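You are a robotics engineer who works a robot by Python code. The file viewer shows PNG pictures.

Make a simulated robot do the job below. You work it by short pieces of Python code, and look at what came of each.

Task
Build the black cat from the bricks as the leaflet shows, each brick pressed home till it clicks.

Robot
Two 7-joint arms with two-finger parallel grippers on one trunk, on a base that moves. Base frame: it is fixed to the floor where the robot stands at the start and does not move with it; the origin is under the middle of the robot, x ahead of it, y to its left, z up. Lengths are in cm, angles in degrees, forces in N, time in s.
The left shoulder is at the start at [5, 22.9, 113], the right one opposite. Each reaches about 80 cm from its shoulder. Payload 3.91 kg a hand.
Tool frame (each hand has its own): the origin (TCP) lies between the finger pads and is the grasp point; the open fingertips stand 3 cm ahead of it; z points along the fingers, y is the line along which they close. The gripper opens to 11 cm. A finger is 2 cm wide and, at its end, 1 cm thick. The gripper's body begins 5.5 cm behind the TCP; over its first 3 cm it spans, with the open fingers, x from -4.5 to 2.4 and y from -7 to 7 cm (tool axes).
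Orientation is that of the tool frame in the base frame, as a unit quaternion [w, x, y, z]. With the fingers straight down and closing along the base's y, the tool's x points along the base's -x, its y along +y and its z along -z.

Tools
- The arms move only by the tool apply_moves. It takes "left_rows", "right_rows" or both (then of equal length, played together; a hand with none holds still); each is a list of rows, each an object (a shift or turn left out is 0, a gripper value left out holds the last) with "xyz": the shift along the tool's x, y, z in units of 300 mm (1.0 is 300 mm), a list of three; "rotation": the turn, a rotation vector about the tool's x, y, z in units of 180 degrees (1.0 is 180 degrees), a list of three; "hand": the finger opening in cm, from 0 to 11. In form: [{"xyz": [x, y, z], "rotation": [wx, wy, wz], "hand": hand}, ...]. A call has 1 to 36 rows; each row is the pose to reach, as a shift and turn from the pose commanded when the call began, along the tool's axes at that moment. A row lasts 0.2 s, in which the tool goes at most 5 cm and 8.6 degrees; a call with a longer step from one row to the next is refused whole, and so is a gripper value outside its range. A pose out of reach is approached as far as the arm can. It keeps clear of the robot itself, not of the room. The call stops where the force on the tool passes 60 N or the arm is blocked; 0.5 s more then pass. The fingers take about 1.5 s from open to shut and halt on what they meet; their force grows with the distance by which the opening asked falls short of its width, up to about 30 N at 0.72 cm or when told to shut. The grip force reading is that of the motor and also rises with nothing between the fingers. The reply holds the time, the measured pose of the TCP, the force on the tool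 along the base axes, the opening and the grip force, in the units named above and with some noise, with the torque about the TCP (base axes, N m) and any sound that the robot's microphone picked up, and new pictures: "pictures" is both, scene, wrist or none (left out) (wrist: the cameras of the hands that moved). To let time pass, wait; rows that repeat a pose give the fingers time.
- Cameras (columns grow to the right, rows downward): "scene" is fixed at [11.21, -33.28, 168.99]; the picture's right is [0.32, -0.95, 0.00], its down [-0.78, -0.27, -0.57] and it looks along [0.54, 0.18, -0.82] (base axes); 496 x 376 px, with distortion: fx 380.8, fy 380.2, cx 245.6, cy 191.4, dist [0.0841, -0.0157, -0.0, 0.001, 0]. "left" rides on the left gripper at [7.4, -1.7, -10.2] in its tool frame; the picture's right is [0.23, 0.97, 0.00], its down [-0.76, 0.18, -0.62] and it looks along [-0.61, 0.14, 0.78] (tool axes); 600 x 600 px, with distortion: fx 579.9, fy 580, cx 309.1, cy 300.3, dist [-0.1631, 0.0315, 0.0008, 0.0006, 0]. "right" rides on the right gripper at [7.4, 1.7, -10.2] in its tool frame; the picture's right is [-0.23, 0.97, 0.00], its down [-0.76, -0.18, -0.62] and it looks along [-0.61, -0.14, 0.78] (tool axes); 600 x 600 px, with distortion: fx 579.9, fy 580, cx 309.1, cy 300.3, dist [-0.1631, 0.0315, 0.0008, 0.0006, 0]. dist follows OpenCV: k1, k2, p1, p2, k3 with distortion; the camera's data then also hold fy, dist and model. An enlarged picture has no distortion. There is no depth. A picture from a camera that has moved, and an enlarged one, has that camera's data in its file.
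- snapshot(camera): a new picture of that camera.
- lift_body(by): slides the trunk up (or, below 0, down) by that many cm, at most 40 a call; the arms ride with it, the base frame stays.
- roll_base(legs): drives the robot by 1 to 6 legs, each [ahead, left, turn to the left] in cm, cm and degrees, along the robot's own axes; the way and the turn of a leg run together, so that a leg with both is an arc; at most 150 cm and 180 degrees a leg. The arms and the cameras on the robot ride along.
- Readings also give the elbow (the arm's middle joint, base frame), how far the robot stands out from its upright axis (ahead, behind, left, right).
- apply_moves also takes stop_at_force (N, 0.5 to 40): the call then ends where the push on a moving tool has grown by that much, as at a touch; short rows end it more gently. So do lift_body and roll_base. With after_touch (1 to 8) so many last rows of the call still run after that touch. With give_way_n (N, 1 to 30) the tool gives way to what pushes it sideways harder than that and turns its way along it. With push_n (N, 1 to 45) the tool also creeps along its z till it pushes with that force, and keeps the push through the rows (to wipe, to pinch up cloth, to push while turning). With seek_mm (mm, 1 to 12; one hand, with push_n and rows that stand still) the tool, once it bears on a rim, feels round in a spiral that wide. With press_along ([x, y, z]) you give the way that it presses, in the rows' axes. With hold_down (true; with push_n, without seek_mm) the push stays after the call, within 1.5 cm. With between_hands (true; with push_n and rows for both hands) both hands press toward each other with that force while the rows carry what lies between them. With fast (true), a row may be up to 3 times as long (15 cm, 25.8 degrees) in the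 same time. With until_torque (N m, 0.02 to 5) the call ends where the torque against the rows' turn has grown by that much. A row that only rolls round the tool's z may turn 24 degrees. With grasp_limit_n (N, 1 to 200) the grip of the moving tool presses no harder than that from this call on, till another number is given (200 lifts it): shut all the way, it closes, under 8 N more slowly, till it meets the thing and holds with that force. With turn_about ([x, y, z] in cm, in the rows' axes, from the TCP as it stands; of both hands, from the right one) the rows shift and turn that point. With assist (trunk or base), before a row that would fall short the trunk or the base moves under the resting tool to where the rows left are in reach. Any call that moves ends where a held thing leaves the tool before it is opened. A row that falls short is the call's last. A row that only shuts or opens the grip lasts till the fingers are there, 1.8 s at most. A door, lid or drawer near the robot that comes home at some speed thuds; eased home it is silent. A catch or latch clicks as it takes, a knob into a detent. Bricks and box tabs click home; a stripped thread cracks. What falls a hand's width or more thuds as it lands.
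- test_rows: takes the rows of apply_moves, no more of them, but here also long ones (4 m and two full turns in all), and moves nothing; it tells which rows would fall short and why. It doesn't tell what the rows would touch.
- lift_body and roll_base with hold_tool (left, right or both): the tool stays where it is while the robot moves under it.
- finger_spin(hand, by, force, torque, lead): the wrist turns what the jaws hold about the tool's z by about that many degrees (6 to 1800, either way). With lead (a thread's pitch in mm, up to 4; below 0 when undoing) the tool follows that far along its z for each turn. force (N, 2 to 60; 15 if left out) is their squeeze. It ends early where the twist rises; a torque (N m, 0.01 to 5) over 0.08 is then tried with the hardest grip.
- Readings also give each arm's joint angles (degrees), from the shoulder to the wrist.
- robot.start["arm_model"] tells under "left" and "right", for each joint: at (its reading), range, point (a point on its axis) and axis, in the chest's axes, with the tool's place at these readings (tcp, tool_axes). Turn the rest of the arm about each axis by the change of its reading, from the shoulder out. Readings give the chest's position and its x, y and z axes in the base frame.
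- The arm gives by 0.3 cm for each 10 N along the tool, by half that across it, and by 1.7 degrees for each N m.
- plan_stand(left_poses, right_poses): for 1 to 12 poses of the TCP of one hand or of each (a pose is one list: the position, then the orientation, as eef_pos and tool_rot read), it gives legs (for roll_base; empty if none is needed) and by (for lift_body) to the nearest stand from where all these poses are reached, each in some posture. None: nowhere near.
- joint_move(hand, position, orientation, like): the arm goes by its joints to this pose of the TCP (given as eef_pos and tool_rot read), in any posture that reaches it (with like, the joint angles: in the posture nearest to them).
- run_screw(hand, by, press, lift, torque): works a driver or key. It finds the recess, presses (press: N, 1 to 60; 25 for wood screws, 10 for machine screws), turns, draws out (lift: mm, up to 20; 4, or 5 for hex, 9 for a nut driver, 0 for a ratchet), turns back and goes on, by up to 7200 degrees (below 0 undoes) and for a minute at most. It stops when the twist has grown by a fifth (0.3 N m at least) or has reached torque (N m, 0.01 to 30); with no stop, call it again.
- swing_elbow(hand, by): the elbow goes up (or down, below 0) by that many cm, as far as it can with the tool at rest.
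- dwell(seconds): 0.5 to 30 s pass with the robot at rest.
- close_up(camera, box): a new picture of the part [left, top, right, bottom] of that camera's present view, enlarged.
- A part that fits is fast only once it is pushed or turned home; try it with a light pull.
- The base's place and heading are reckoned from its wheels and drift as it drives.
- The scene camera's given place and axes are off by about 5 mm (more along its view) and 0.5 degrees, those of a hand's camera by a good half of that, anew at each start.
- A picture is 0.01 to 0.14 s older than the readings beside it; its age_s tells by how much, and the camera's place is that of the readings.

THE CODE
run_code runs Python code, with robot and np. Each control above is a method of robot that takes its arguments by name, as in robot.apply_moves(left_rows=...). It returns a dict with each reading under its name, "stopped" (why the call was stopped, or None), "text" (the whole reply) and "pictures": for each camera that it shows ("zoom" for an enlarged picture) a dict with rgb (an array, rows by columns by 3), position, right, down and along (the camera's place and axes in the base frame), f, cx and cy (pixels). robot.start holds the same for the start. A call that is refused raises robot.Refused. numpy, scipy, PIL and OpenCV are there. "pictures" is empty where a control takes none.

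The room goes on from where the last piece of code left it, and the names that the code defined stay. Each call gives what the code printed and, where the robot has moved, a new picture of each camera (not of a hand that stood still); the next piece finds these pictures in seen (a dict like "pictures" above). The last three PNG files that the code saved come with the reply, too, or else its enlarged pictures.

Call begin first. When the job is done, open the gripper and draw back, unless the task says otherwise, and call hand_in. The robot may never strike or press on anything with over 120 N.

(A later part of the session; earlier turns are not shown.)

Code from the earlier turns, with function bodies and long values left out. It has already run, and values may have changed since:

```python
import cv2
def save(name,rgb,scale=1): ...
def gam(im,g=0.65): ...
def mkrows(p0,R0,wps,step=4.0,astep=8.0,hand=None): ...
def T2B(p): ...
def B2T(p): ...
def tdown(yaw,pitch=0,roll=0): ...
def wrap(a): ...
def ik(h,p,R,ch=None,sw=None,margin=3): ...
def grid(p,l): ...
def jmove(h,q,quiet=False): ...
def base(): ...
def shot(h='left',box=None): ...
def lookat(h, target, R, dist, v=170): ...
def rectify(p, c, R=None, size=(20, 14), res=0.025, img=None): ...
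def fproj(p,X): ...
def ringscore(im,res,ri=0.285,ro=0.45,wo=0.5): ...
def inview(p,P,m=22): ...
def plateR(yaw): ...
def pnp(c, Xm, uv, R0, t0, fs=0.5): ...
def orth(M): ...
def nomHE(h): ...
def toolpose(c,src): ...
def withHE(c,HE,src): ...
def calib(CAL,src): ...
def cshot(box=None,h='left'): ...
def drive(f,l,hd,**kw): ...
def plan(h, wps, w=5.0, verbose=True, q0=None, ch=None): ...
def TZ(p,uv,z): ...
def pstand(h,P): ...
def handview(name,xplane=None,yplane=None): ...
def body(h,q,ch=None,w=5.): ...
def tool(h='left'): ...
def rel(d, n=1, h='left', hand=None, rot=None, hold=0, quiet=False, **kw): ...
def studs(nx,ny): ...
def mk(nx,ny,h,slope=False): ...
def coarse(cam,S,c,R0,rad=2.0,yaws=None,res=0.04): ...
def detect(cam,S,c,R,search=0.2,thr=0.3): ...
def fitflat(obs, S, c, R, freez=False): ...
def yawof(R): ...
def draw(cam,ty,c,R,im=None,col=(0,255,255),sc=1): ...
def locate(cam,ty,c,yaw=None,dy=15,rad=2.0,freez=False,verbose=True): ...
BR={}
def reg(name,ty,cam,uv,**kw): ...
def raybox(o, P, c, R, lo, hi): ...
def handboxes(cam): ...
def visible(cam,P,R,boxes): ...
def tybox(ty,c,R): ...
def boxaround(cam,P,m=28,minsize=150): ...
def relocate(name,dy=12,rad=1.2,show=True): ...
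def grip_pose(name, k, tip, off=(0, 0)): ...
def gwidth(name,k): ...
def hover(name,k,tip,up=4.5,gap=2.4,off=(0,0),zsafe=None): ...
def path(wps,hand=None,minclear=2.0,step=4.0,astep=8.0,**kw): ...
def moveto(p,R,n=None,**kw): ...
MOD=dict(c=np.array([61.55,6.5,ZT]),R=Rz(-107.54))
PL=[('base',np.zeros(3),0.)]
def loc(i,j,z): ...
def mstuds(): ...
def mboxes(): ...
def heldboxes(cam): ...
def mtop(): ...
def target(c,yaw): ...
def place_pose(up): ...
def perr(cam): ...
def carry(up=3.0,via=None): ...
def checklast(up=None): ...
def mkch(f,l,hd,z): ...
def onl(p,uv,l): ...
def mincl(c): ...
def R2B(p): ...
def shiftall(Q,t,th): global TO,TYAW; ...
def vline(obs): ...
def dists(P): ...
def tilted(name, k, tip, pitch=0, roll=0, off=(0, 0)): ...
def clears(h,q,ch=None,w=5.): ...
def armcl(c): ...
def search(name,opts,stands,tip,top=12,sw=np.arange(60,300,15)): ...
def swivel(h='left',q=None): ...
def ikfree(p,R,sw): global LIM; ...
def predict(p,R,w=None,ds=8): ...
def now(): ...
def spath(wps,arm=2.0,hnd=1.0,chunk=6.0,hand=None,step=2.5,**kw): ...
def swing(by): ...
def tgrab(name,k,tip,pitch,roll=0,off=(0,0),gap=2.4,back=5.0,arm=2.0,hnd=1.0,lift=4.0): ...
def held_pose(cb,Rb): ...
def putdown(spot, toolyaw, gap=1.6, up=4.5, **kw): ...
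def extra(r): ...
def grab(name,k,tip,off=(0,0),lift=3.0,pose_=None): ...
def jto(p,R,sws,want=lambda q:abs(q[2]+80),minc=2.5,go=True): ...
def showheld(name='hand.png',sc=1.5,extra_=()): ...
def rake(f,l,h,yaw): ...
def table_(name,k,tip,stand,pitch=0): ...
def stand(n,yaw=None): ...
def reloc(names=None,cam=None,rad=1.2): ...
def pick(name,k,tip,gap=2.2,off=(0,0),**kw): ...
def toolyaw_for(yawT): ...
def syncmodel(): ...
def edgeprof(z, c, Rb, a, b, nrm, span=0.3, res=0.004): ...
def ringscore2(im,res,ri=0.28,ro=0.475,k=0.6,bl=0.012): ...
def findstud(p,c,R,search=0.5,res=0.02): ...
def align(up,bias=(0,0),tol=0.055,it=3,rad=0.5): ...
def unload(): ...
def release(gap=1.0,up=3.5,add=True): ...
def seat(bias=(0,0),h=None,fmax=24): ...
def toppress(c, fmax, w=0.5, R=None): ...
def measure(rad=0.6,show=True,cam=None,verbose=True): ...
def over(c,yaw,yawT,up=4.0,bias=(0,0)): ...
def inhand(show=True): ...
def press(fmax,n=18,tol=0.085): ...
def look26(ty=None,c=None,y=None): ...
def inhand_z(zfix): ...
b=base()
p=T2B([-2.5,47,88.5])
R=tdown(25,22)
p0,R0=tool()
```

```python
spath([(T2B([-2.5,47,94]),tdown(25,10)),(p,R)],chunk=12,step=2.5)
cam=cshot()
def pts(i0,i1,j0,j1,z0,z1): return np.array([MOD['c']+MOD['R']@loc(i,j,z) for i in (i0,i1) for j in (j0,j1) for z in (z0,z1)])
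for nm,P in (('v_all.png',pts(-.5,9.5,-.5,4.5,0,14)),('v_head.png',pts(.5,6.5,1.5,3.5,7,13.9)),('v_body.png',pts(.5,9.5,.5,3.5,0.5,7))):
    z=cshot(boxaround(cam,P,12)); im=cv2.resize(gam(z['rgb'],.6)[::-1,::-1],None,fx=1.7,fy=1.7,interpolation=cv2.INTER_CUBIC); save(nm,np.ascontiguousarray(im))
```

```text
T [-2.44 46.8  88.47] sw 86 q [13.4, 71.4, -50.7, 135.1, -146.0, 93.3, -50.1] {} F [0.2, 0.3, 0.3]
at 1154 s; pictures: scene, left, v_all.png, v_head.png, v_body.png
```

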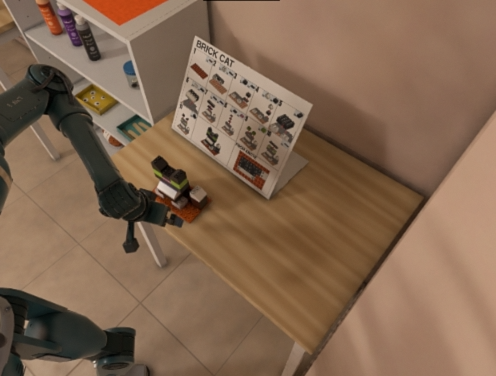

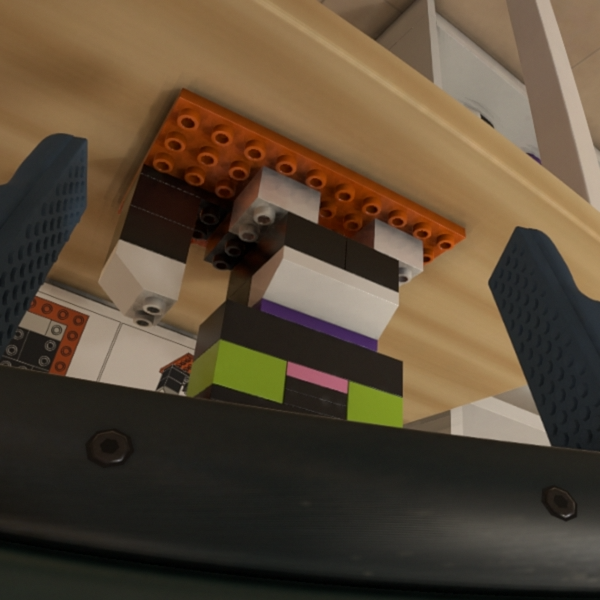

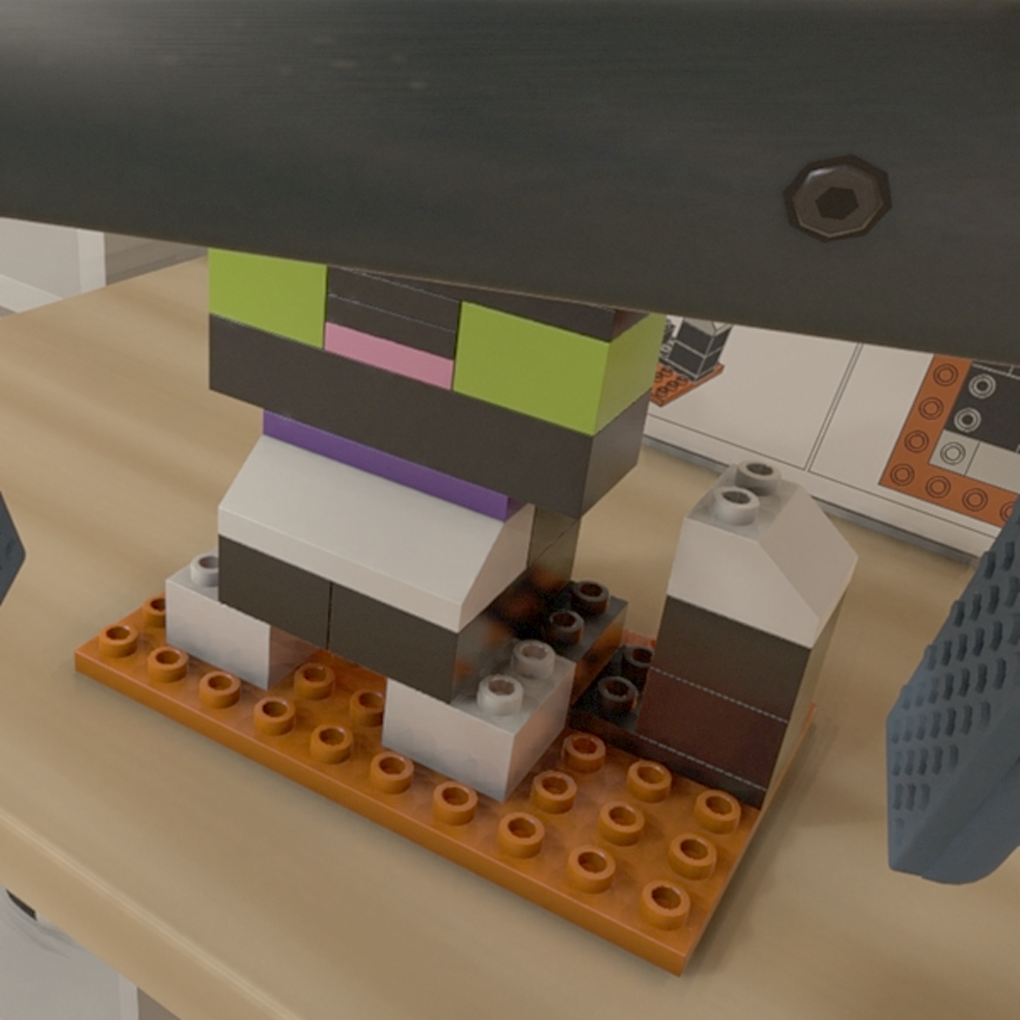

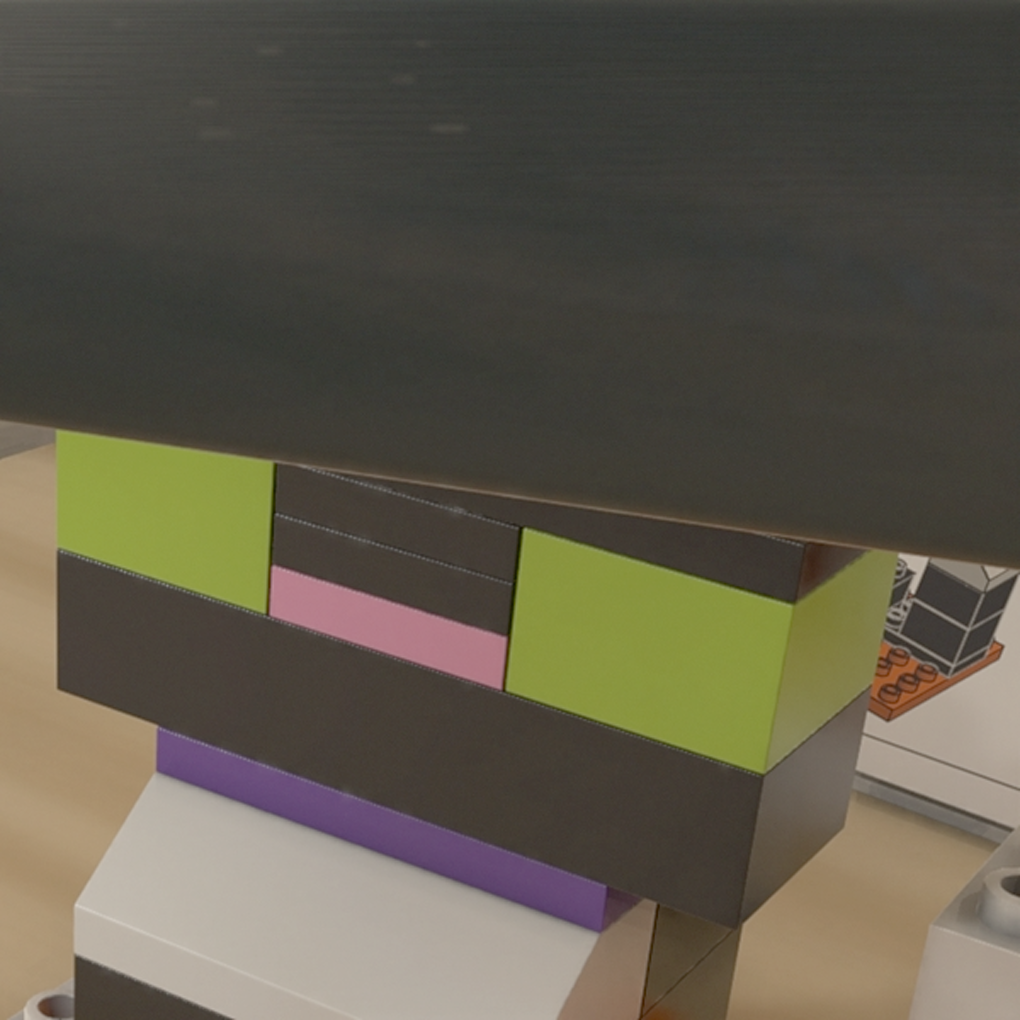

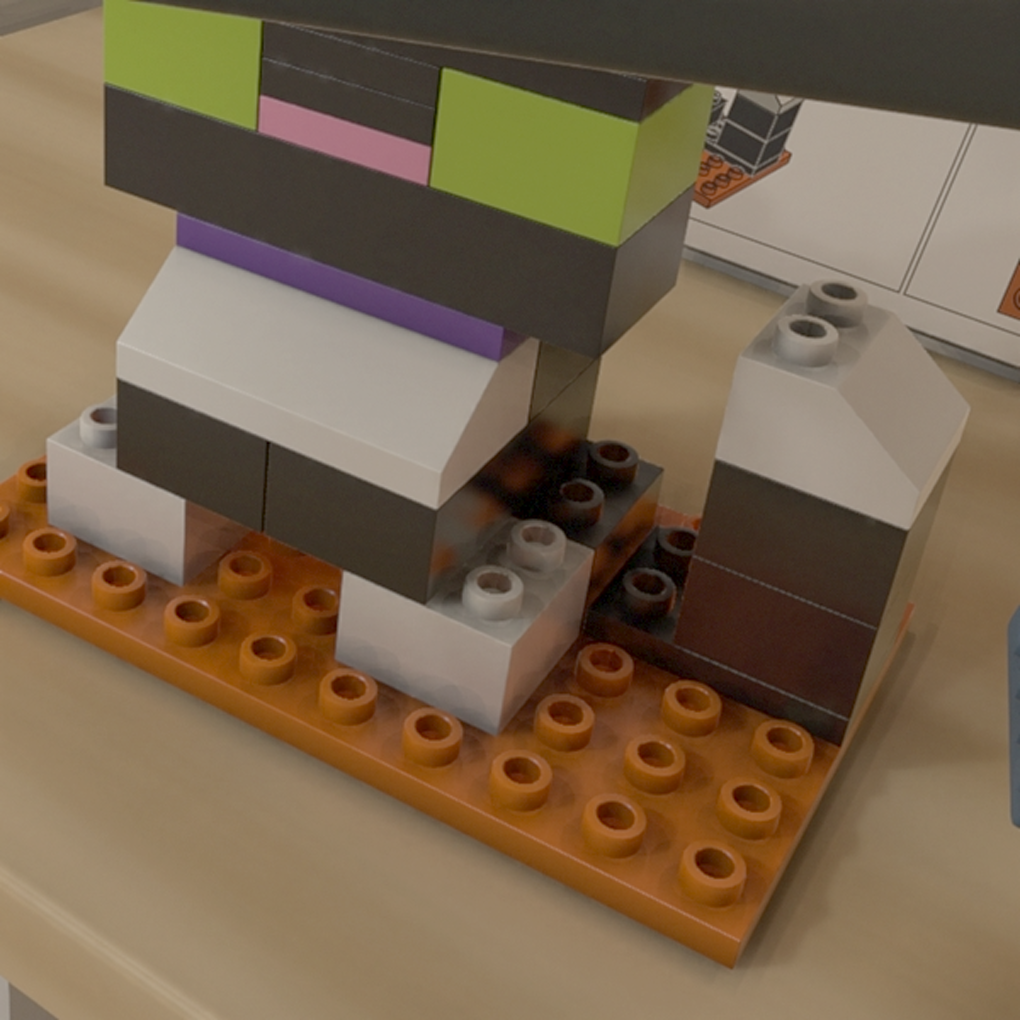

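```python
spath([(T2B([-2.5,48,94]),tdown(22,24))],chunk=12,step=2.5)
cam=cshot()
for nm,P in (('v_all.png',pts(-.5,9.5,-.5,4.5,0,14)),('v_head.png',pts(.5,6.5,1.5,3.5,7,13.9))):
    z=cshot(boxaround(cam,P,12)); im=cv2.resize(gam(z['rgb'],.55)[::-1,::-1],None,fx=1.7,fy=1.7,interpolation=cv2.INTER_CUBIC); save(nm,np.ascontiguousarray(im))
```

```text
T [-2.66 48.12 94.1 ] sw 90 q [16.3, 78.7, -47.1, 143.9, -140.0, 97.4, -51.3] {} F [-0.5, 0.0, 0.2]
at 1155 s; pictures: scene, left, v_all.png, v_head.png
```

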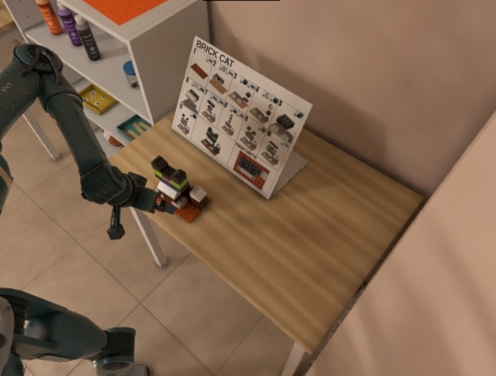

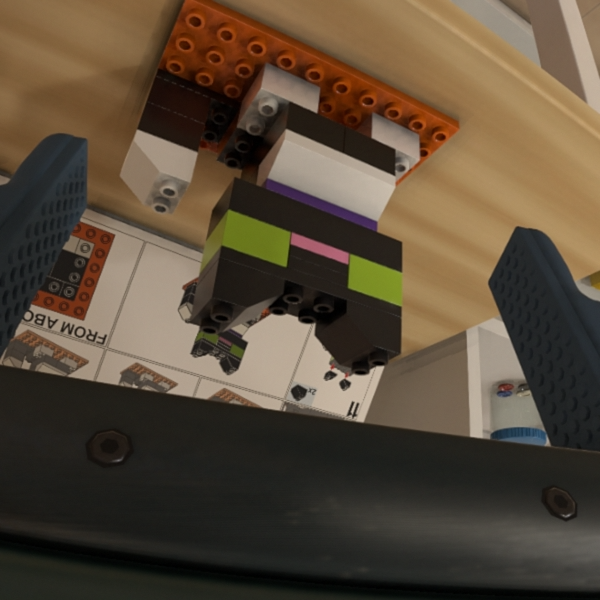

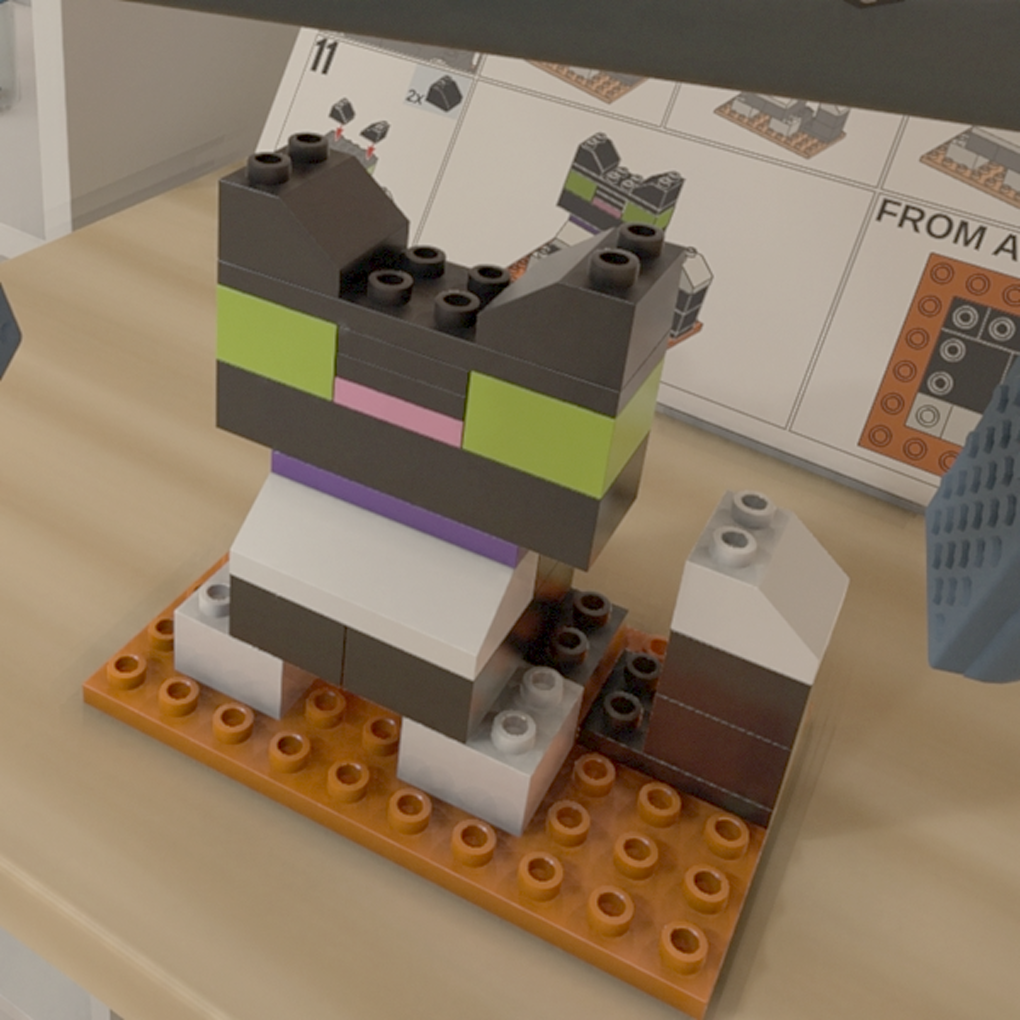

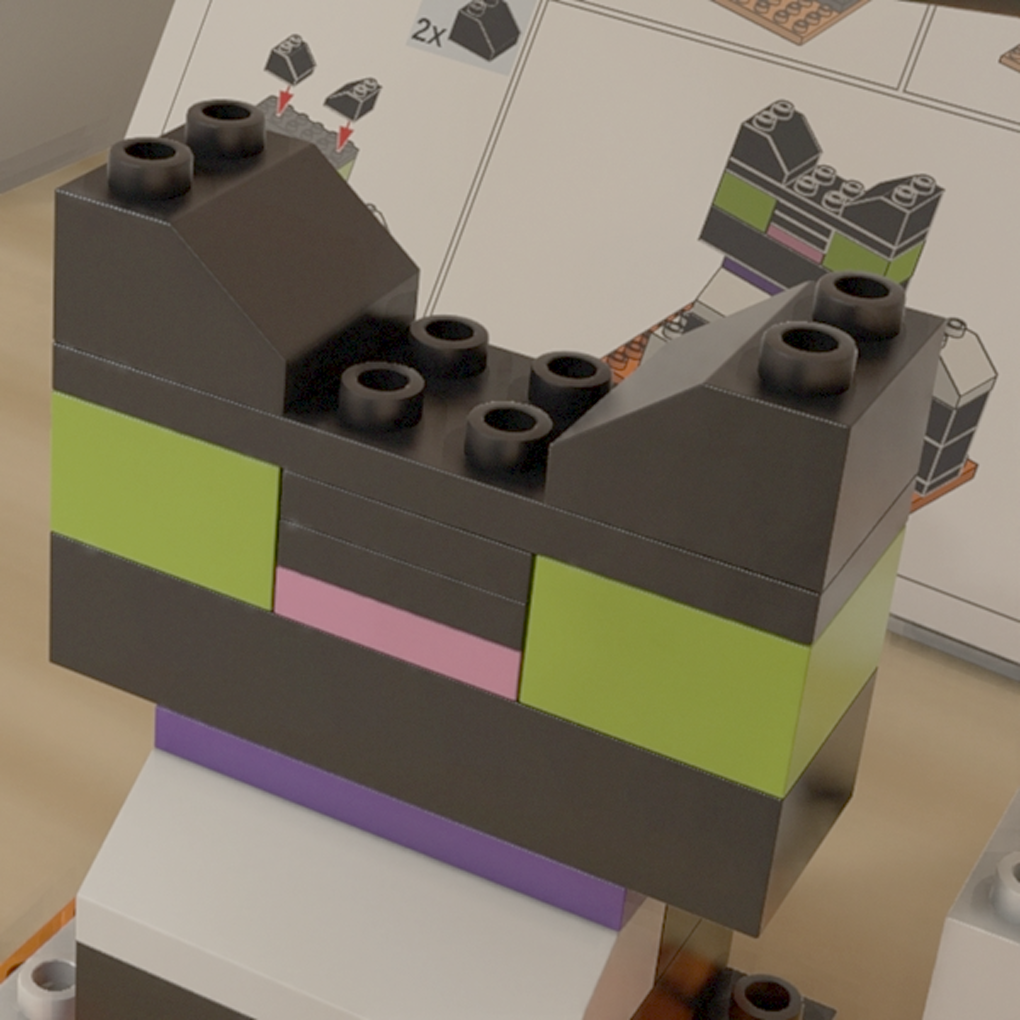

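```python
spath([(T2B([-4,40,94]),tdown(20,10)),(T2B([-8,26,94]),tdown(0,0))],chunk=12,step=3)
r=robot.dwell(seconds=1.5); print(r['left_gripper_width'],r['right_gripper_width'])
z=robot.close_up(camera='scene',box=[80,30,440,360]); save('final.png',cv2.resize(z['pictures']['zoom']['rgb'],None,fx=2,fy=2,interpolation=cv2.INTER_CUBIC))
```

```text
T [-7.93 26.1  94.09] sw 64 q [48.5, 39.8, -61.2, 115.9, -118.3, 102.1, -70.6] {} F [-0.6, 0.4, -0.1]
10.94 10.98
at 1160 s; pictures: scene, left, final.png
```

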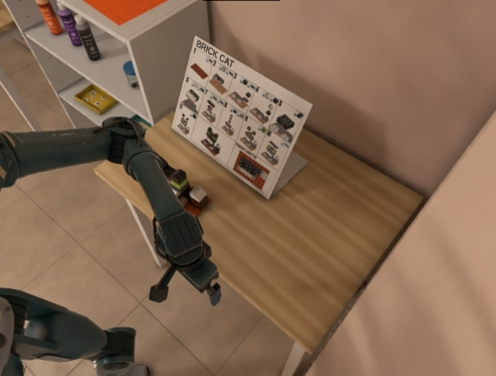

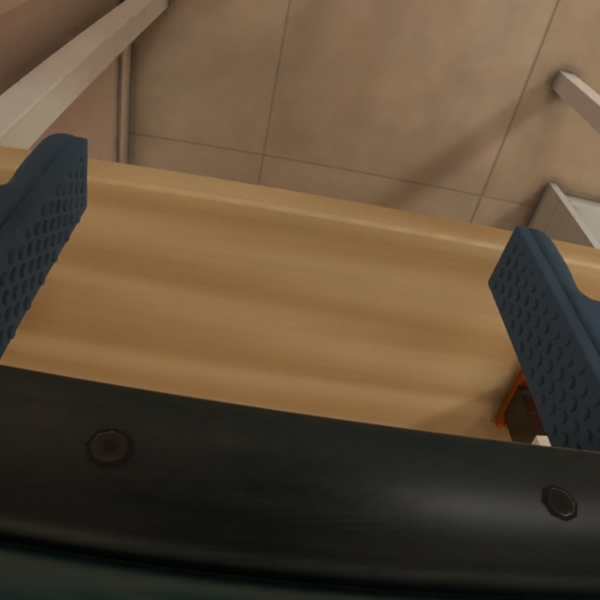

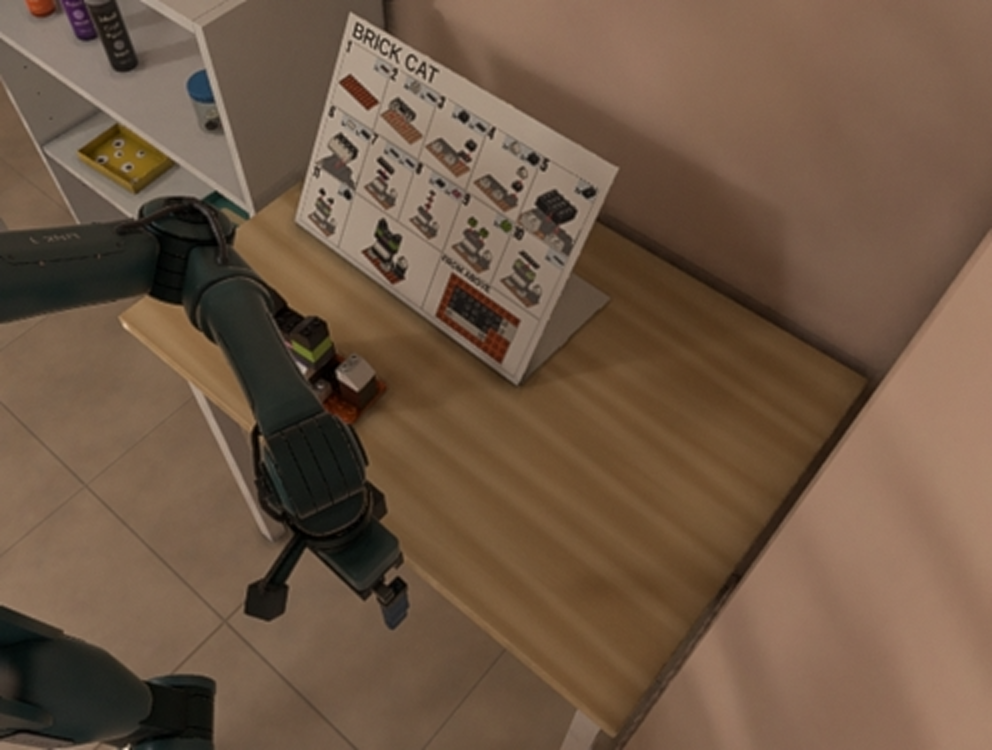

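Request:
hand_in()

```text
Handed in.
```

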